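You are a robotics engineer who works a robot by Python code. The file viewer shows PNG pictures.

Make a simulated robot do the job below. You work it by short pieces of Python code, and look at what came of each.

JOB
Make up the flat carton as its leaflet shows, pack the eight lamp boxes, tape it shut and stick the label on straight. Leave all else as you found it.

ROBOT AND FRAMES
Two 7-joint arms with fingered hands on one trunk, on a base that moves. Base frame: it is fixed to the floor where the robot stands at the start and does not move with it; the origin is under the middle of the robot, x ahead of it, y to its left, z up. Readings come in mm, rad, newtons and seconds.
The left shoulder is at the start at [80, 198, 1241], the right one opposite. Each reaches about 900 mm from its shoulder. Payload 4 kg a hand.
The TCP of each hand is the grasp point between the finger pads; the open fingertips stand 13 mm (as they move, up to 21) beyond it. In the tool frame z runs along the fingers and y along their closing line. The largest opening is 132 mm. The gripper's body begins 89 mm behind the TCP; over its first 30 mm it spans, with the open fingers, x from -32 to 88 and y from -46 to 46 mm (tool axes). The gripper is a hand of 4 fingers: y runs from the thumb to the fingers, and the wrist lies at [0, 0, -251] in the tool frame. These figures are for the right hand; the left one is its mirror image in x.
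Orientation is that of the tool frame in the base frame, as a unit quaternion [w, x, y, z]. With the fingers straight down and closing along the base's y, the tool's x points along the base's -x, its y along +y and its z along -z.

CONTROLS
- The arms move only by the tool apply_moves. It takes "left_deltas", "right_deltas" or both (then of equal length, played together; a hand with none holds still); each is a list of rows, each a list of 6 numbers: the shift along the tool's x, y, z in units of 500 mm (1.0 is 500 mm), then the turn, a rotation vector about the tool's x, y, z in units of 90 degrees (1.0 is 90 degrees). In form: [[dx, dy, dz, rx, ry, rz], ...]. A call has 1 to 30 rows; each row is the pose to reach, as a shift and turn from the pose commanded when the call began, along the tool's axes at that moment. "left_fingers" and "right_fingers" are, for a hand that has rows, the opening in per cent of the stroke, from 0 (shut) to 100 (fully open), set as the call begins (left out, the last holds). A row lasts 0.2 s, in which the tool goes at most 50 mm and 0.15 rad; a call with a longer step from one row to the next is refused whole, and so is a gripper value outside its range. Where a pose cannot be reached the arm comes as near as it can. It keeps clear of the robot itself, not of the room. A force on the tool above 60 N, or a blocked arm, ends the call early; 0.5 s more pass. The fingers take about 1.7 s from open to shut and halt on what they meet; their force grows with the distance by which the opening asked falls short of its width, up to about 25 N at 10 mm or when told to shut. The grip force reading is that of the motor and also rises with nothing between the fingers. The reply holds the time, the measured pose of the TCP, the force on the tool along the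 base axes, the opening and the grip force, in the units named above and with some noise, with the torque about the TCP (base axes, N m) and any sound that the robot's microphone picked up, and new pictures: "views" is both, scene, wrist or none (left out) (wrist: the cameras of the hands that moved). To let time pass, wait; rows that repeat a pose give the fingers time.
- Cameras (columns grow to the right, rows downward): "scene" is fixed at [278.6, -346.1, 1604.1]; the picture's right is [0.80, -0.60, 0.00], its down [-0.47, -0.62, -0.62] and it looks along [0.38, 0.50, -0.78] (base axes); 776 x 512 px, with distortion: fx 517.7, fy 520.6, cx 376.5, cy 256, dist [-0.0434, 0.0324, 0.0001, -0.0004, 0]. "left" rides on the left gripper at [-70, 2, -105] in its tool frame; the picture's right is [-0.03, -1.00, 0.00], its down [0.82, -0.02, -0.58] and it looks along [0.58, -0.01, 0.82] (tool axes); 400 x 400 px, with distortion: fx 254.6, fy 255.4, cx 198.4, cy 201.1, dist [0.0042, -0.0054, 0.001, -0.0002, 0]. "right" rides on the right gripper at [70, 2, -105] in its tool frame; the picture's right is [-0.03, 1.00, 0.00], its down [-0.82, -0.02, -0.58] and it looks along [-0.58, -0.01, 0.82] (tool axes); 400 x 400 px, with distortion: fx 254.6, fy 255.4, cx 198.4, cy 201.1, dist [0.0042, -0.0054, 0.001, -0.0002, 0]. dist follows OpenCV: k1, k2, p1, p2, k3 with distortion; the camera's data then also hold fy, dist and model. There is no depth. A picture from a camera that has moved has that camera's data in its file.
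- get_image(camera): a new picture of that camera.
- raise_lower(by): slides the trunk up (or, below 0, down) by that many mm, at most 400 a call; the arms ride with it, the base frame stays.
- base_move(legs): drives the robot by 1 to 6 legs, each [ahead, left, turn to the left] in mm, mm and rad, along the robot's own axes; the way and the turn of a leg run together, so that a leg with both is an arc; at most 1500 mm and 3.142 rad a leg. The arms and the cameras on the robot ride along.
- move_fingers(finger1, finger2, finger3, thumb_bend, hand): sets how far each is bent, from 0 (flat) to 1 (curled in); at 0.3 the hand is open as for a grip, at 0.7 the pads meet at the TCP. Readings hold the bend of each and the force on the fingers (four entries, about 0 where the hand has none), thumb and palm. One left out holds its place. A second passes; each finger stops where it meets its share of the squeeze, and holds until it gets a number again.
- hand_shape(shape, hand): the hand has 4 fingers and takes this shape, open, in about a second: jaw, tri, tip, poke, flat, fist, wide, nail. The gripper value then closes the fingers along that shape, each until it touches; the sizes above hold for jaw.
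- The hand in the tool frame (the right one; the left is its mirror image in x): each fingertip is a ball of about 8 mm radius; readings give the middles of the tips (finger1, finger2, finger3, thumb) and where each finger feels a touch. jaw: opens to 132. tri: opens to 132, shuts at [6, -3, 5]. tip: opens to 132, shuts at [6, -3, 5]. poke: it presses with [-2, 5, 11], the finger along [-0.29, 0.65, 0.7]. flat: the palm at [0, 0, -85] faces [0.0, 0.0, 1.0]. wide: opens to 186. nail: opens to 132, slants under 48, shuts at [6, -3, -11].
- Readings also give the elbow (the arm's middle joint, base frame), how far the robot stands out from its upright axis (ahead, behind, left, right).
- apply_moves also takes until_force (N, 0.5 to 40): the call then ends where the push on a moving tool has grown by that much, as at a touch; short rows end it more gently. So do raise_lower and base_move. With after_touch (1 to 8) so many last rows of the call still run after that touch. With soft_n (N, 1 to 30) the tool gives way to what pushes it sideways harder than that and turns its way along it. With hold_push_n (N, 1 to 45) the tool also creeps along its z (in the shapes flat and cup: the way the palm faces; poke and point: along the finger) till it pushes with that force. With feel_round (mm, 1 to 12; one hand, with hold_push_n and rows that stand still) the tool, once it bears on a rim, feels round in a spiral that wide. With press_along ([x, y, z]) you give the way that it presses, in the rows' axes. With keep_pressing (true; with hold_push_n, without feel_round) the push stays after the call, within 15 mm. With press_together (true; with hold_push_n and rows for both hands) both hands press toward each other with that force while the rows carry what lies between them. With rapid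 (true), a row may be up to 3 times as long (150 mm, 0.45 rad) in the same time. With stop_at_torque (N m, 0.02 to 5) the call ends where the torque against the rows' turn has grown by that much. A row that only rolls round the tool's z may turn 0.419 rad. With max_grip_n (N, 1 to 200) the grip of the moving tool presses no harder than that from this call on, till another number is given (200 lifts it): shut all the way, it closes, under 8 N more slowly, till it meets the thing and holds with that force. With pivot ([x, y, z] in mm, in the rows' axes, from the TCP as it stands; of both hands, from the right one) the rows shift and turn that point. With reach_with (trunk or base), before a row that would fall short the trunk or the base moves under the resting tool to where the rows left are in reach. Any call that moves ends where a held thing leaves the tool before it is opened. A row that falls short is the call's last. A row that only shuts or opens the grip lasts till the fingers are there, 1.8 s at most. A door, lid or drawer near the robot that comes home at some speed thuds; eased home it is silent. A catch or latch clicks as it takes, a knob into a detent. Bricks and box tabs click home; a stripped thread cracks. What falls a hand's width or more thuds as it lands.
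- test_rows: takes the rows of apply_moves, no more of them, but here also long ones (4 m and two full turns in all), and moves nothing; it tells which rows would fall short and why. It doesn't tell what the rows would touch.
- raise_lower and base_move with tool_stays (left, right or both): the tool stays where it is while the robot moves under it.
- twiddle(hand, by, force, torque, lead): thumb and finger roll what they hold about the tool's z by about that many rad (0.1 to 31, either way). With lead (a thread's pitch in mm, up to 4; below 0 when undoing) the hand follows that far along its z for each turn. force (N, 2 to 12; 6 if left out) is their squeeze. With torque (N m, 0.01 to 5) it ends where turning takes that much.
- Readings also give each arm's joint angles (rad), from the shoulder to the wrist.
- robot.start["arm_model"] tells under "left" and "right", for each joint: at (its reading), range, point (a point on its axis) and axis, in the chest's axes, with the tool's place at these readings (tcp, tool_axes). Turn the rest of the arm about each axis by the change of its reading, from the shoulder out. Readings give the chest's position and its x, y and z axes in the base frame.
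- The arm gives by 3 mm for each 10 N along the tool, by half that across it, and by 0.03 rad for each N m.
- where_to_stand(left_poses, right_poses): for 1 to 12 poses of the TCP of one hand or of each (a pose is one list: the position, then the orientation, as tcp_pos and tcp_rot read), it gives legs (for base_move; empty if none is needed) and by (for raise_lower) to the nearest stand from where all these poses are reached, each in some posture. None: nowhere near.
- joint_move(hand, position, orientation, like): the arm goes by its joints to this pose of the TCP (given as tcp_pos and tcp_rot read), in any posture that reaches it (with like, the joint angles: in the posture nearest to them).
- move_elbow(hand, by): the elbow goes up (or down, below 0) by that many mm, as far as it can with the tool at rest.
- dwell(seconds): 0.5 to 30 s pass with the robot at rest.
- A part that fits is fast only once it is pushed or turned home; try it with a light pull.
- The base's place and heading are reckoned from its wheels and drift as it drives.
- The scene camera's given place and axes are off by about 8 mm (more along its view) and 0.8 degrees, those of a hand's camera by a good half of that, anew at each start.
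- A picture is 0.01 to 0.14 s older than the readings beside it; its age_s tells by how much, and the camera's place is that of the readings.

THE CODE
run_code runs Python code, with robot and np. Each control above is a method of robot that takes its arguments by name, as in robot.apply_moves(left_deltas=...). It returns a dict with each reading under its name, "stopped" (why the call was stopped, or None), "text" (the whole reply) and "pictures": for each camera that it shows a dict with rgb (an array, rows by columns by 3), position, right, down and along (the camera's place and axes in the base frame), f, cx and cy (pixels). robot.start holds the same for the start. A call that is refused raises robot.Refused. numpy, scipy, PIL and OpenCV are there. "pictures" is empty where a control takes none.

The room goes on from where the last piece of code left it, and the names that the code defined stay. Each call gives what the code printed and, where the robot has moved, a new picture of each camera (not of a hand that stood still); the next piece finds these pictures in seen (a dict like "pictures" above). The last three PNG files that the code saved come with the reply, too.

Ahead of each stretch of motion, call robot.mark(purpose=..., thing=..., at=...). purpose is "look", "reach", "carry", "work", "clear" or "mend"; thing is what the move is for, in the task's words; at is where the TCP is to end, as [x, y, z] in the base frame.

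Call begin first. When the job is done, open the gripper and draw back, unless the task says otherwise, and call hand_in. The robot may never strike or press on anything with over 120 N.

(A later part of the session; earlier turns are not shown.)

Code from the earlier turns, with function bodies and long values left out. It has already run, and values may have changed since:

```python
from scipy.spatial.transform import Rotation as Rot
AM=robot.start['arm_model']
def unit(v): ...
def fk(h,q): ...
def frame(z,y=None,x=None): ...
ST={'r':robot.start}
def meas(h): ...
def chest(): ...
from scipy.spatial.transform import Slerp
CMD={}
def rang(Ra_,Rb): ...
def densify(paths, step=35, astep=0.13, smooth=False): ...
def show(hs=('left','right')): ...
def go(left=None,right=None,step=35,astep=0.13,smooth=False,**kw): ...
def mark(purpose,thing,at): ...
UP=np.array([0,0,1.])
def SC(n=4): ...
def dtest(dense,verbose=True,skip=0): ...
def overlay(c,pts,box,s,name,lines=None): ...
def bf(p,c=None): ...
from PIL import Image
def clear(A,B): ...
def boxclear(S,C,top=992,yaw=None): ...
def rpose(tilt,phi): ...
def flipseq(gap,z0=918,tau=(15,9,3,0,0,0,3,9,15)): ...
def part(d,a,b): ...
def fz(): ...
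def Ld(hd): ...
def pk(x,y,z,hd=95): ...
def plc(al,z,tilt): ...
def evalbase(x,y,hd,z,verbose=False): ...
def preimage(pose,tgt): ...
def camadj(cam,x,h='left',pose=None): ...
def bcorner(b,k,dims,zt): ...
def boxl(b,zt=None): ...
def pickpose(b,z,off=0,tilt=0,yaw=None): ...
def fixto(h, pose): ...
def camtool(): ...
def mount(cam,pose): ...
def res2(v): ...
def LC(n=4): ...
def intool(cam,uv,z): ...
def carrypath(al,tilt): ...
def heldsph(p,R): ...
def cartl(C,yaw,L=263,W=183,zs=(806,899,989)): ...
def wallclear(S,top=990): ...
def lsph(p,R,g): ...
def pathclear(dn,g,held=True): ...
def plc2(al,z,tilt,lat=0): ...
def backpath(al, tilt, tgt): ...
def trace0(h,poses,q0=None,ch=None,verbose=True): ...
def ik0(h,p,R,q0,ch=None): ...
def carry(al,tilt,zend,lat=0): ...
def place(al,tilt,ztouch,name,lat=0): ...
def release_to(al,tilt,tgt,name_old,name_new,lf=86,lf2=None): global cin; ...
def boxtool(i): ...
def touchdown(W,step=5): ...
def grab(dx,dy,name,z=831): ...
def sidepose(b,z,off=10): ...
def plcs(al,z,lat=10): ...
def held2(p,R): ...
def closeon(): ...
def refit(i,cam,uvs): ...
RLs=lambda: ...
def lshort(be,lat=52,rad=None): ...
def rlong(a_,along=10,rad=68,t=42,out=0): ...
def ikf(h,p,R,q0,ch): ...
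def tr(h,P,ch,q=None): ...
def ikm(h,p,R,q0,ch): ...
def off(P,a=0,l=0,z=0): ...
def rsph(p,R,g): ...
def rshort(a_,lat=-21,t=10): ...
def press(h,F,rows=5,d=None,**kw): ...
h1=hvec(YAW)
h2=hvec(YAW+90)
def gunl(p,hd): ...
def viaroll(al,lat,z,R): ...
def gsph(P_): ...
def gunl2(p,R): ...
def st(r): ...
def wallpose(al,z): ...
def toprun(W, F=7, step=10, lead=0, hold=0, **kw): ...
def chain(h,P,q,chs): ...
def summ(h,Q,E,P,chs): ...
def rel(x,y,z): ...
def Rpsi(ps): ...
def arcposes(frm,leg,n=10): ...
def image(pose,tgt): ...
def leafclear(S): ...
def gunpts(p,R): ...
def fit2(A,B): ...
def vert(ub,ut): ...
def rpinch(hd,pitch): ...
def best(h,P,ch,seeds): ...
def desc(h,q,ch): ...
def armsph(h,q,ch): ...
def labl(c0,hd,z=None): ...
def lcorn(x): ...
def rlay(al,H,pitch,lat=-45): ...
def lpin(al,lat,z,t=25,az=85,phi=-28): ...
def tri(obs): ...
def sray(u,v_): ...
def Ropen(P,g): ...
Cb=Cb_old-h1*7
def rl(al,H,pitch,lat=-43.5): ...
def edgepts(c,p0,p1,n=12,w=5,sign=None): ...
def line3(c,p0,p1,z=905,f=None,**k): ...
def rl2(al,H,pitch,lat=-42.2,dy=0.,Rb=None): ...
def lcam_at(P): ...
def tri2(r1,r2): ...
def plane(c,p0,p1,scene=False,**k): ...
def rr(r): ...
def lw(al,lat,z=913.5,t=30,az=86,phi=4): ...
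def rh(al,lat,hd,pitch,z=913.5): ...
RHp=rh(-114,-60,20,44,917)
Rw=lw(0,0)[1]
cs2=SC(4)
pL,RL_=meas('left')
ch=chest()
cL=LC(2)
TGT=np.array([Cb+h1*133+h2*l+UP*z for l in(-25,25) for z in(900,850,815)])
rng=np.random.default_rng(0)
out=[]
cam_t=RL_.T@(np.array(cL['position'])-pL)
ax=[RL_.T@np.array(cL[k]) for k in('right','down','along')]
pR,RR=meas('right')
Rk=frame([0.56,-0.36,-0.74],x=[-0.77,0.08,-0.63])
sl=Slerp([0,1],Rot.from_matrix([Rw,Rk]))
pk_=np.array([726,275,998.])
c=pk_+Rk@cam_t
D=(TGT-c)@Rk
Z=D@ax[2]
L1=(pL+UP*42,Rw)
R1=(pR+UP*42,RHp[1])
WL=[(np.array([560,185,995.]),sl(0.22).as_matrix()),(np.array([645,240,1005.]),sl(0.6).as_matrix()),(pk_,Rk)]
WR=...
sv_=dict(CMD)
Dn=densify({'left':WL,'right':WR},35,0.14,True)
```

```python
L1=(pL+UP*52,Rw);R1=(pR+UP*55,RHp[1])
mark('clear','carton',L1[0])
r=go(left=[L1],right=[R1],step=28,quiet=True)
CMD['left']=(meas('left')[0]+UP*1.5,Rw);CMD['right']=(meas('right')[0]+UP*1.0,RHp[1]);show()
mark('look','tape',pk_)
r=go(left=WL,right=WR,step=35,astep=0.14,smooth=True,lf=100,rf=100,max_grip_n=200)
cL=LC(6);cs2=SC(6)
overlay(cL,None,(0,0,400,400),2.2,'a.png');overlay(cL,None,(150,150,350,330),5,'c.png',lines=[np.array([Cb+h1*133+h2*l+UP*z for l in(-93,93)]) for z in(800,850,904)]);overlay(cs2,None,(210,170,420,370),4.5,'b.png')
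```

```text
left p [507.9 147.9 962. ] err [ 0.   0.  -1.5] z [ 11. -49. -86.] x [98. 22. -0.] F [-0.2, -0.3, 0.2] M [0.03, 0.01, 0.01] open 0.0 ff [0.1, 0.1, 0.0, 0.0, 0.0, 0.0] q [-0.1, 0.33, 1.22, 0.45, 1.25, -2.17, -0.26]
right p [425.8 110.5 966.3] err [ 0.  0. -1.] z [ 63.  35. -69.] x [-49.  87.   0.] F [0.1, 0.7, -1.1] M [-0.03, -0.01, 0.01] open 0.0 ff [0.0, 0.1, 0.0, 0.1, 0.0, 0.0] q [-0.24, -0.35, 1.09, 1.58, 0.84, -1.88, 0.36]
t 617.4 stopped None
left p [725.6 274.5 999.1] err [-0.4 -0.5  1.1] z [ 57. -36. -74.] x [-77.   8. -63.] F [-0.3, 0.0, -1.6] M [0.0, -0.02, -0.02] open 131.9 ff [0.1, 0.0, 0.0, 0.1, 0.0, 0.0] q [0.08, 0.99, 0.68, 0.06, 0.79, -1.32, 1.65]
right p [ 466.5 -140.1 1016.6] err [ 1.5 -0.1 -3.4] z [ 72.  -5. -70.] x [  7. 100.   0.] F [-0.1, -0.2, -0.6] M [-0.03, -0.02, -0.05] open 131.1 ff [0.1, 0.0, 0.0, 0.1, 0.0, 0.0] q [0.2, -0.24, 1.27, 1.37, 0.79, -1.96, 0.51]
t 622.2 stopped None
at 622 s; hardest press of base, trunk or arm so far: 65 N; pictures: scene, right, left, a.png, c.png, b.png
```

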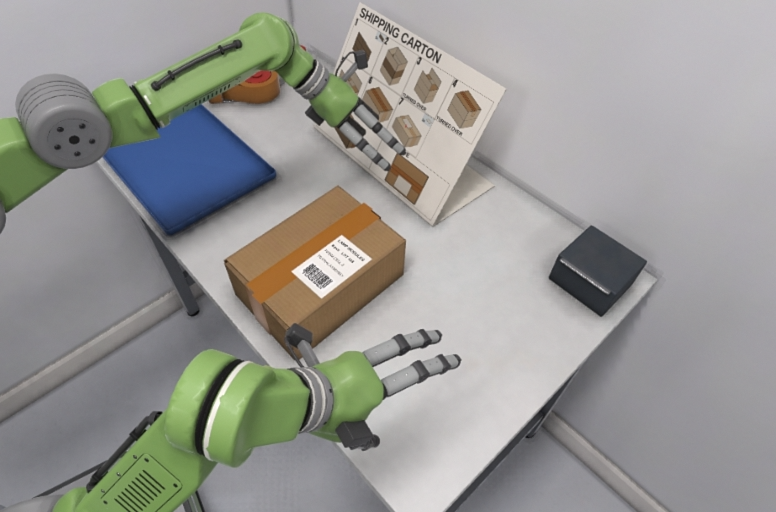

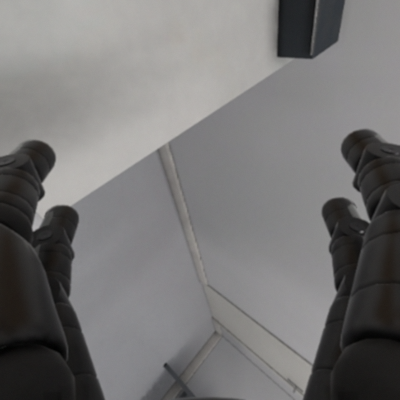

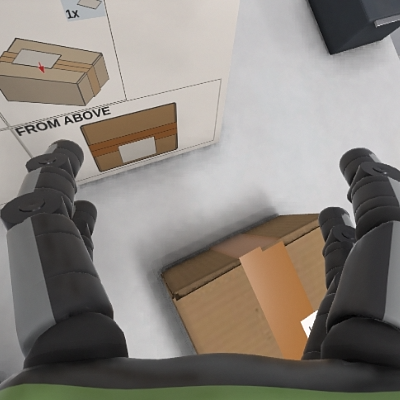

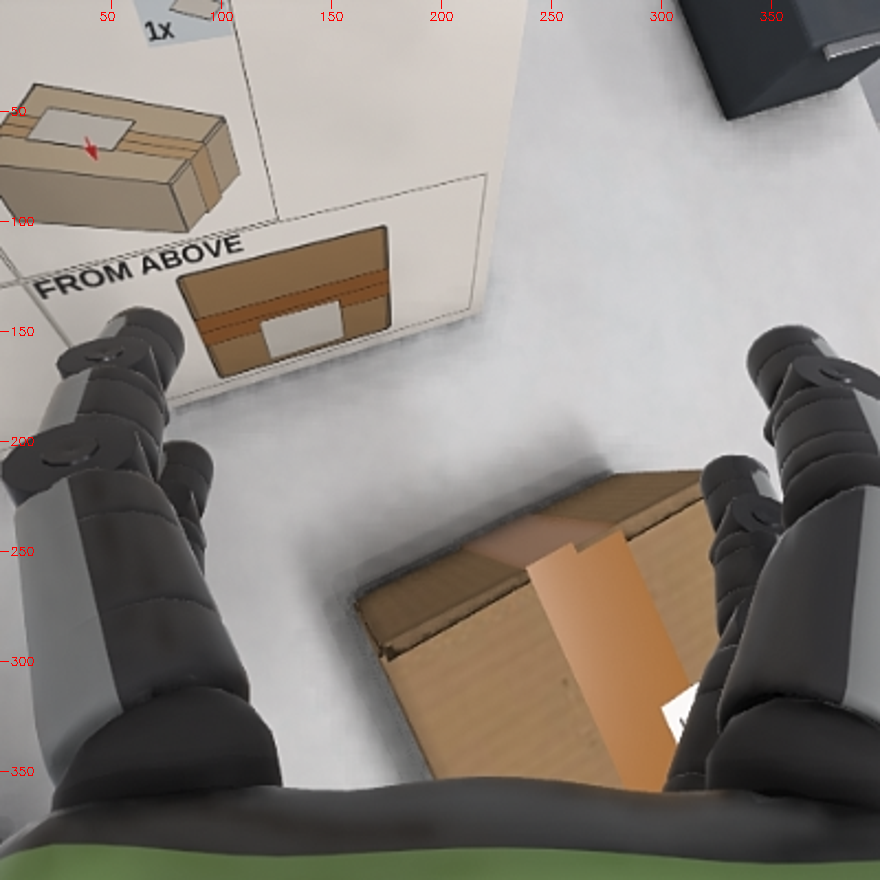

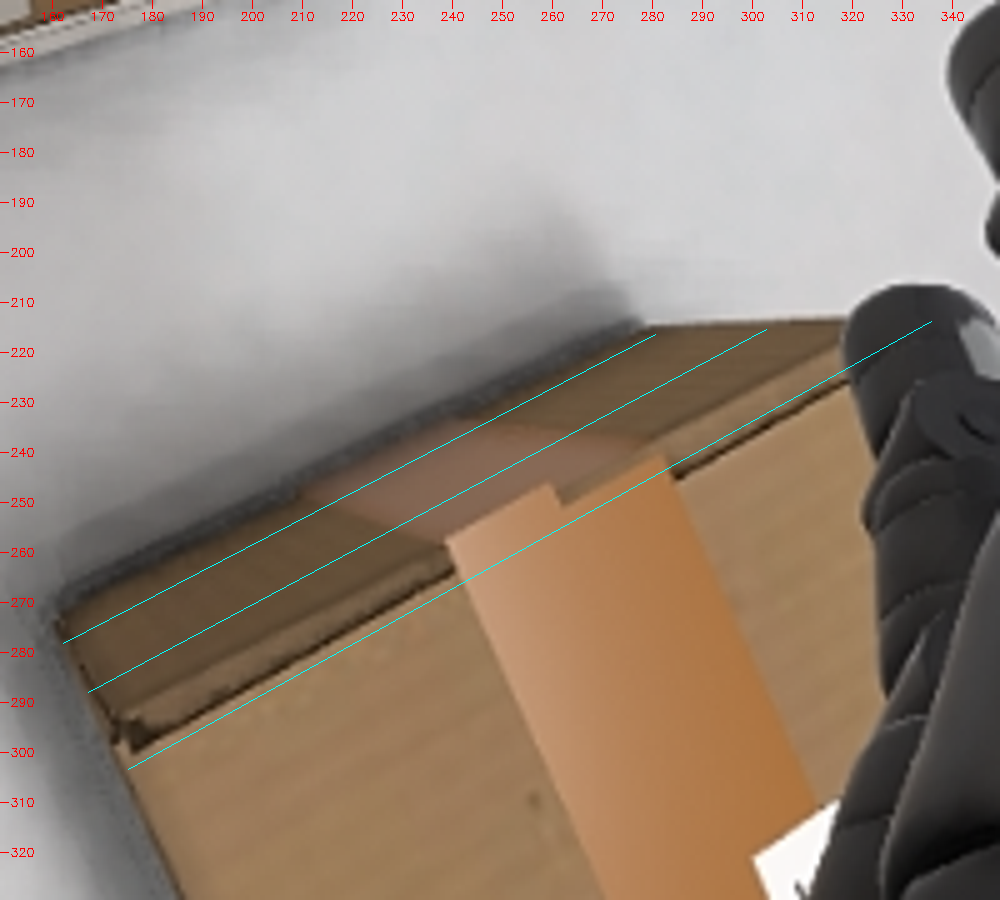

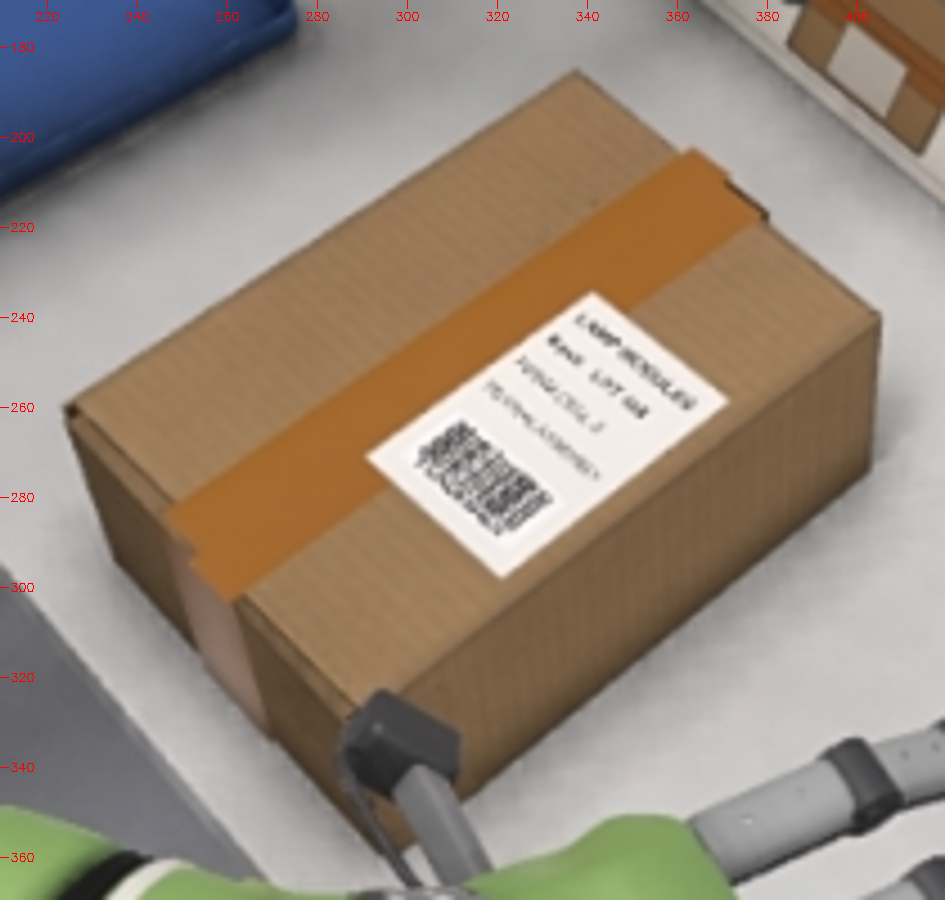

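```python
WL=[(np.array([630,350,1055.]),sl(0.9).as_matrix()),(np.array([520,430,1075.]),sl(0.8).as_matrix())]
Dn=densify({'left':WL},40,0.13,True)
tr('left',Dn['left'][::2]+[Dn['left'][-1]],chest())
print([(boxclear(lsph(*a,74),Cb,905),leafclear(lsph(*a,74))) for a in Dn['left']])
mark('clear','carton',WL[-1][0])
r=go(left=WL,step=40,smooth=True)
cs2=SC(6)
s0=robot.start['pictures']['scene']['rgb']
Image.fromarray(np.vstack([s0,cs2['rgb']])).resize((1164,1536),Image.BICUBIC).save('a.png')
```

```text
left [ 184.   81. 1019.] q [  12   84   92    6   86 -144  162] e 0 m 1.43 elb [ 254.  376. 1165.] wr [ 559.  392. 1204.]
left [ 136.  133. 1050.] q [  23   58  127   11  103 -167  153] e 0 m 1.17 elb [ 212.  399. 1152.] wr [ 505.  444. 1233.]
left [  84.  186. 1067.] q [  35   37  153   14  121 -187  143] e 0 m 0.95 elb [ 171.  418. 1143.] wr [ 449.  497. 1247.]
left [  28.  241. 1075.] q [  50   17  166   30  144 -212  138] e 0 m 0.75 elb [ 137.  436. 1123.] wr [ 390.  550. 1254.]
left [  28.  241. 1075.] q [  50   17  166   30  144 -212  138] e 0 m 0.75 elb [ 137.  436. 1123.] wr [ 390.  550. 1254.]
[(103, 128), (118, 158), (129, 187), (136, 216), (147, 244), (161, 273), (178, 301)]
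left p [ 520.9  428.4 1074.8] err [ 0.9 -1.6 -0.2] z [ 51. -48. -71.] x [-52.  49. -70.] F [-0.2, -0.2, -0.1] M [0.02, 0.02, 0.04] open 131.9 ff [0.1, 0.0, 0.0, 0.0, 0.0, 0.1] q [0.5, 0.17, 1.69, 0.26, 1.44, -2.11, 1.37]
t 624.2 stopped None
at 624 s; hardest press of base, trunk or arm so far: 65 N; pictures: scene, left, a.png
```

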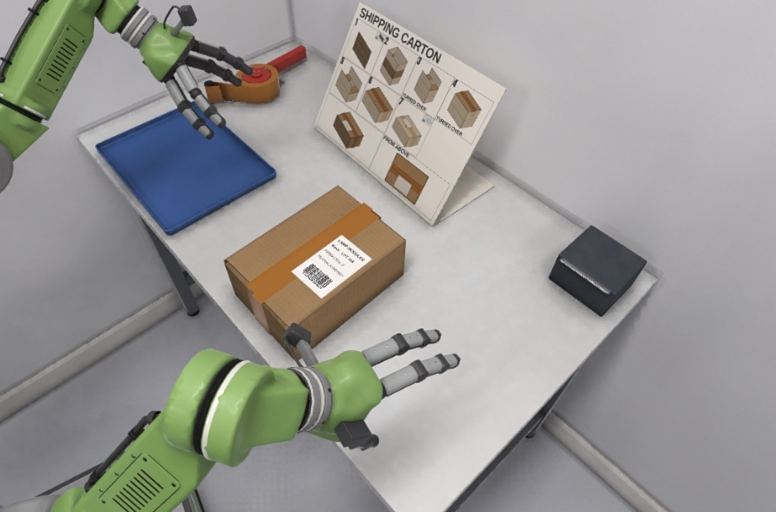

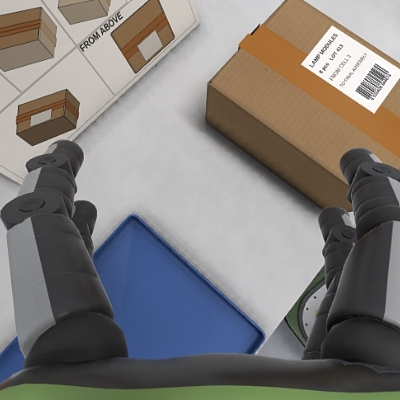

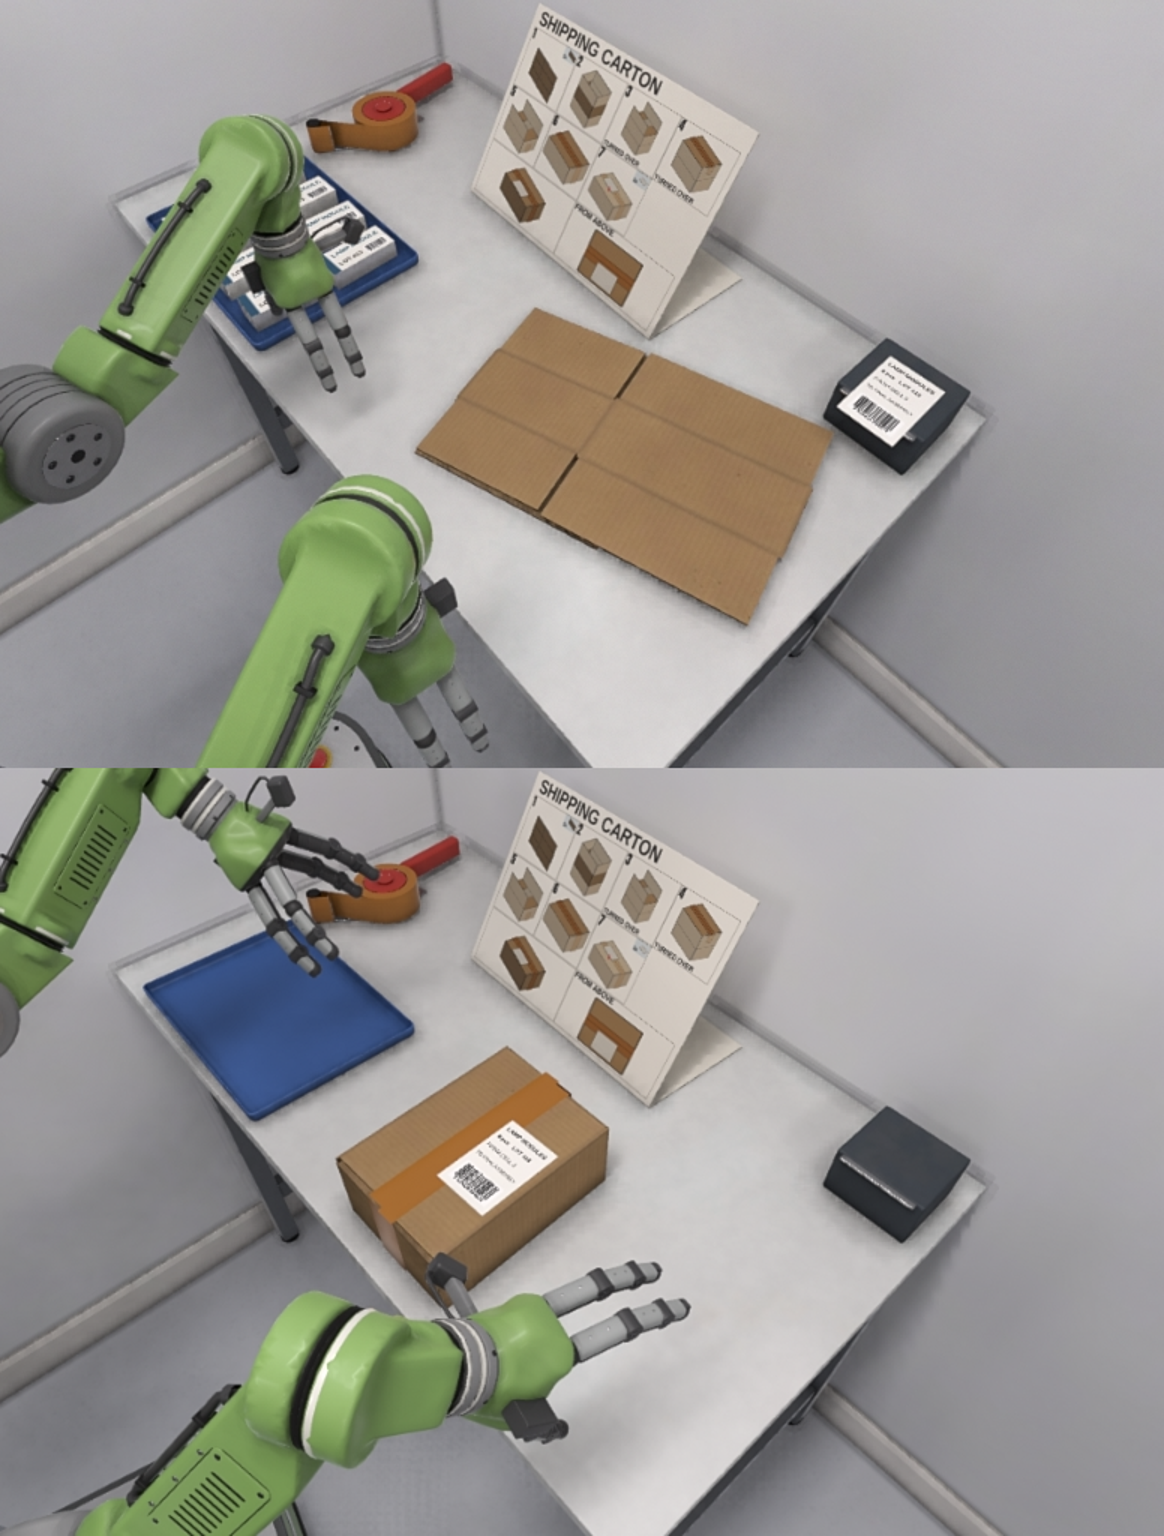

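Request:
hand_in()

```text
Handed in.
```

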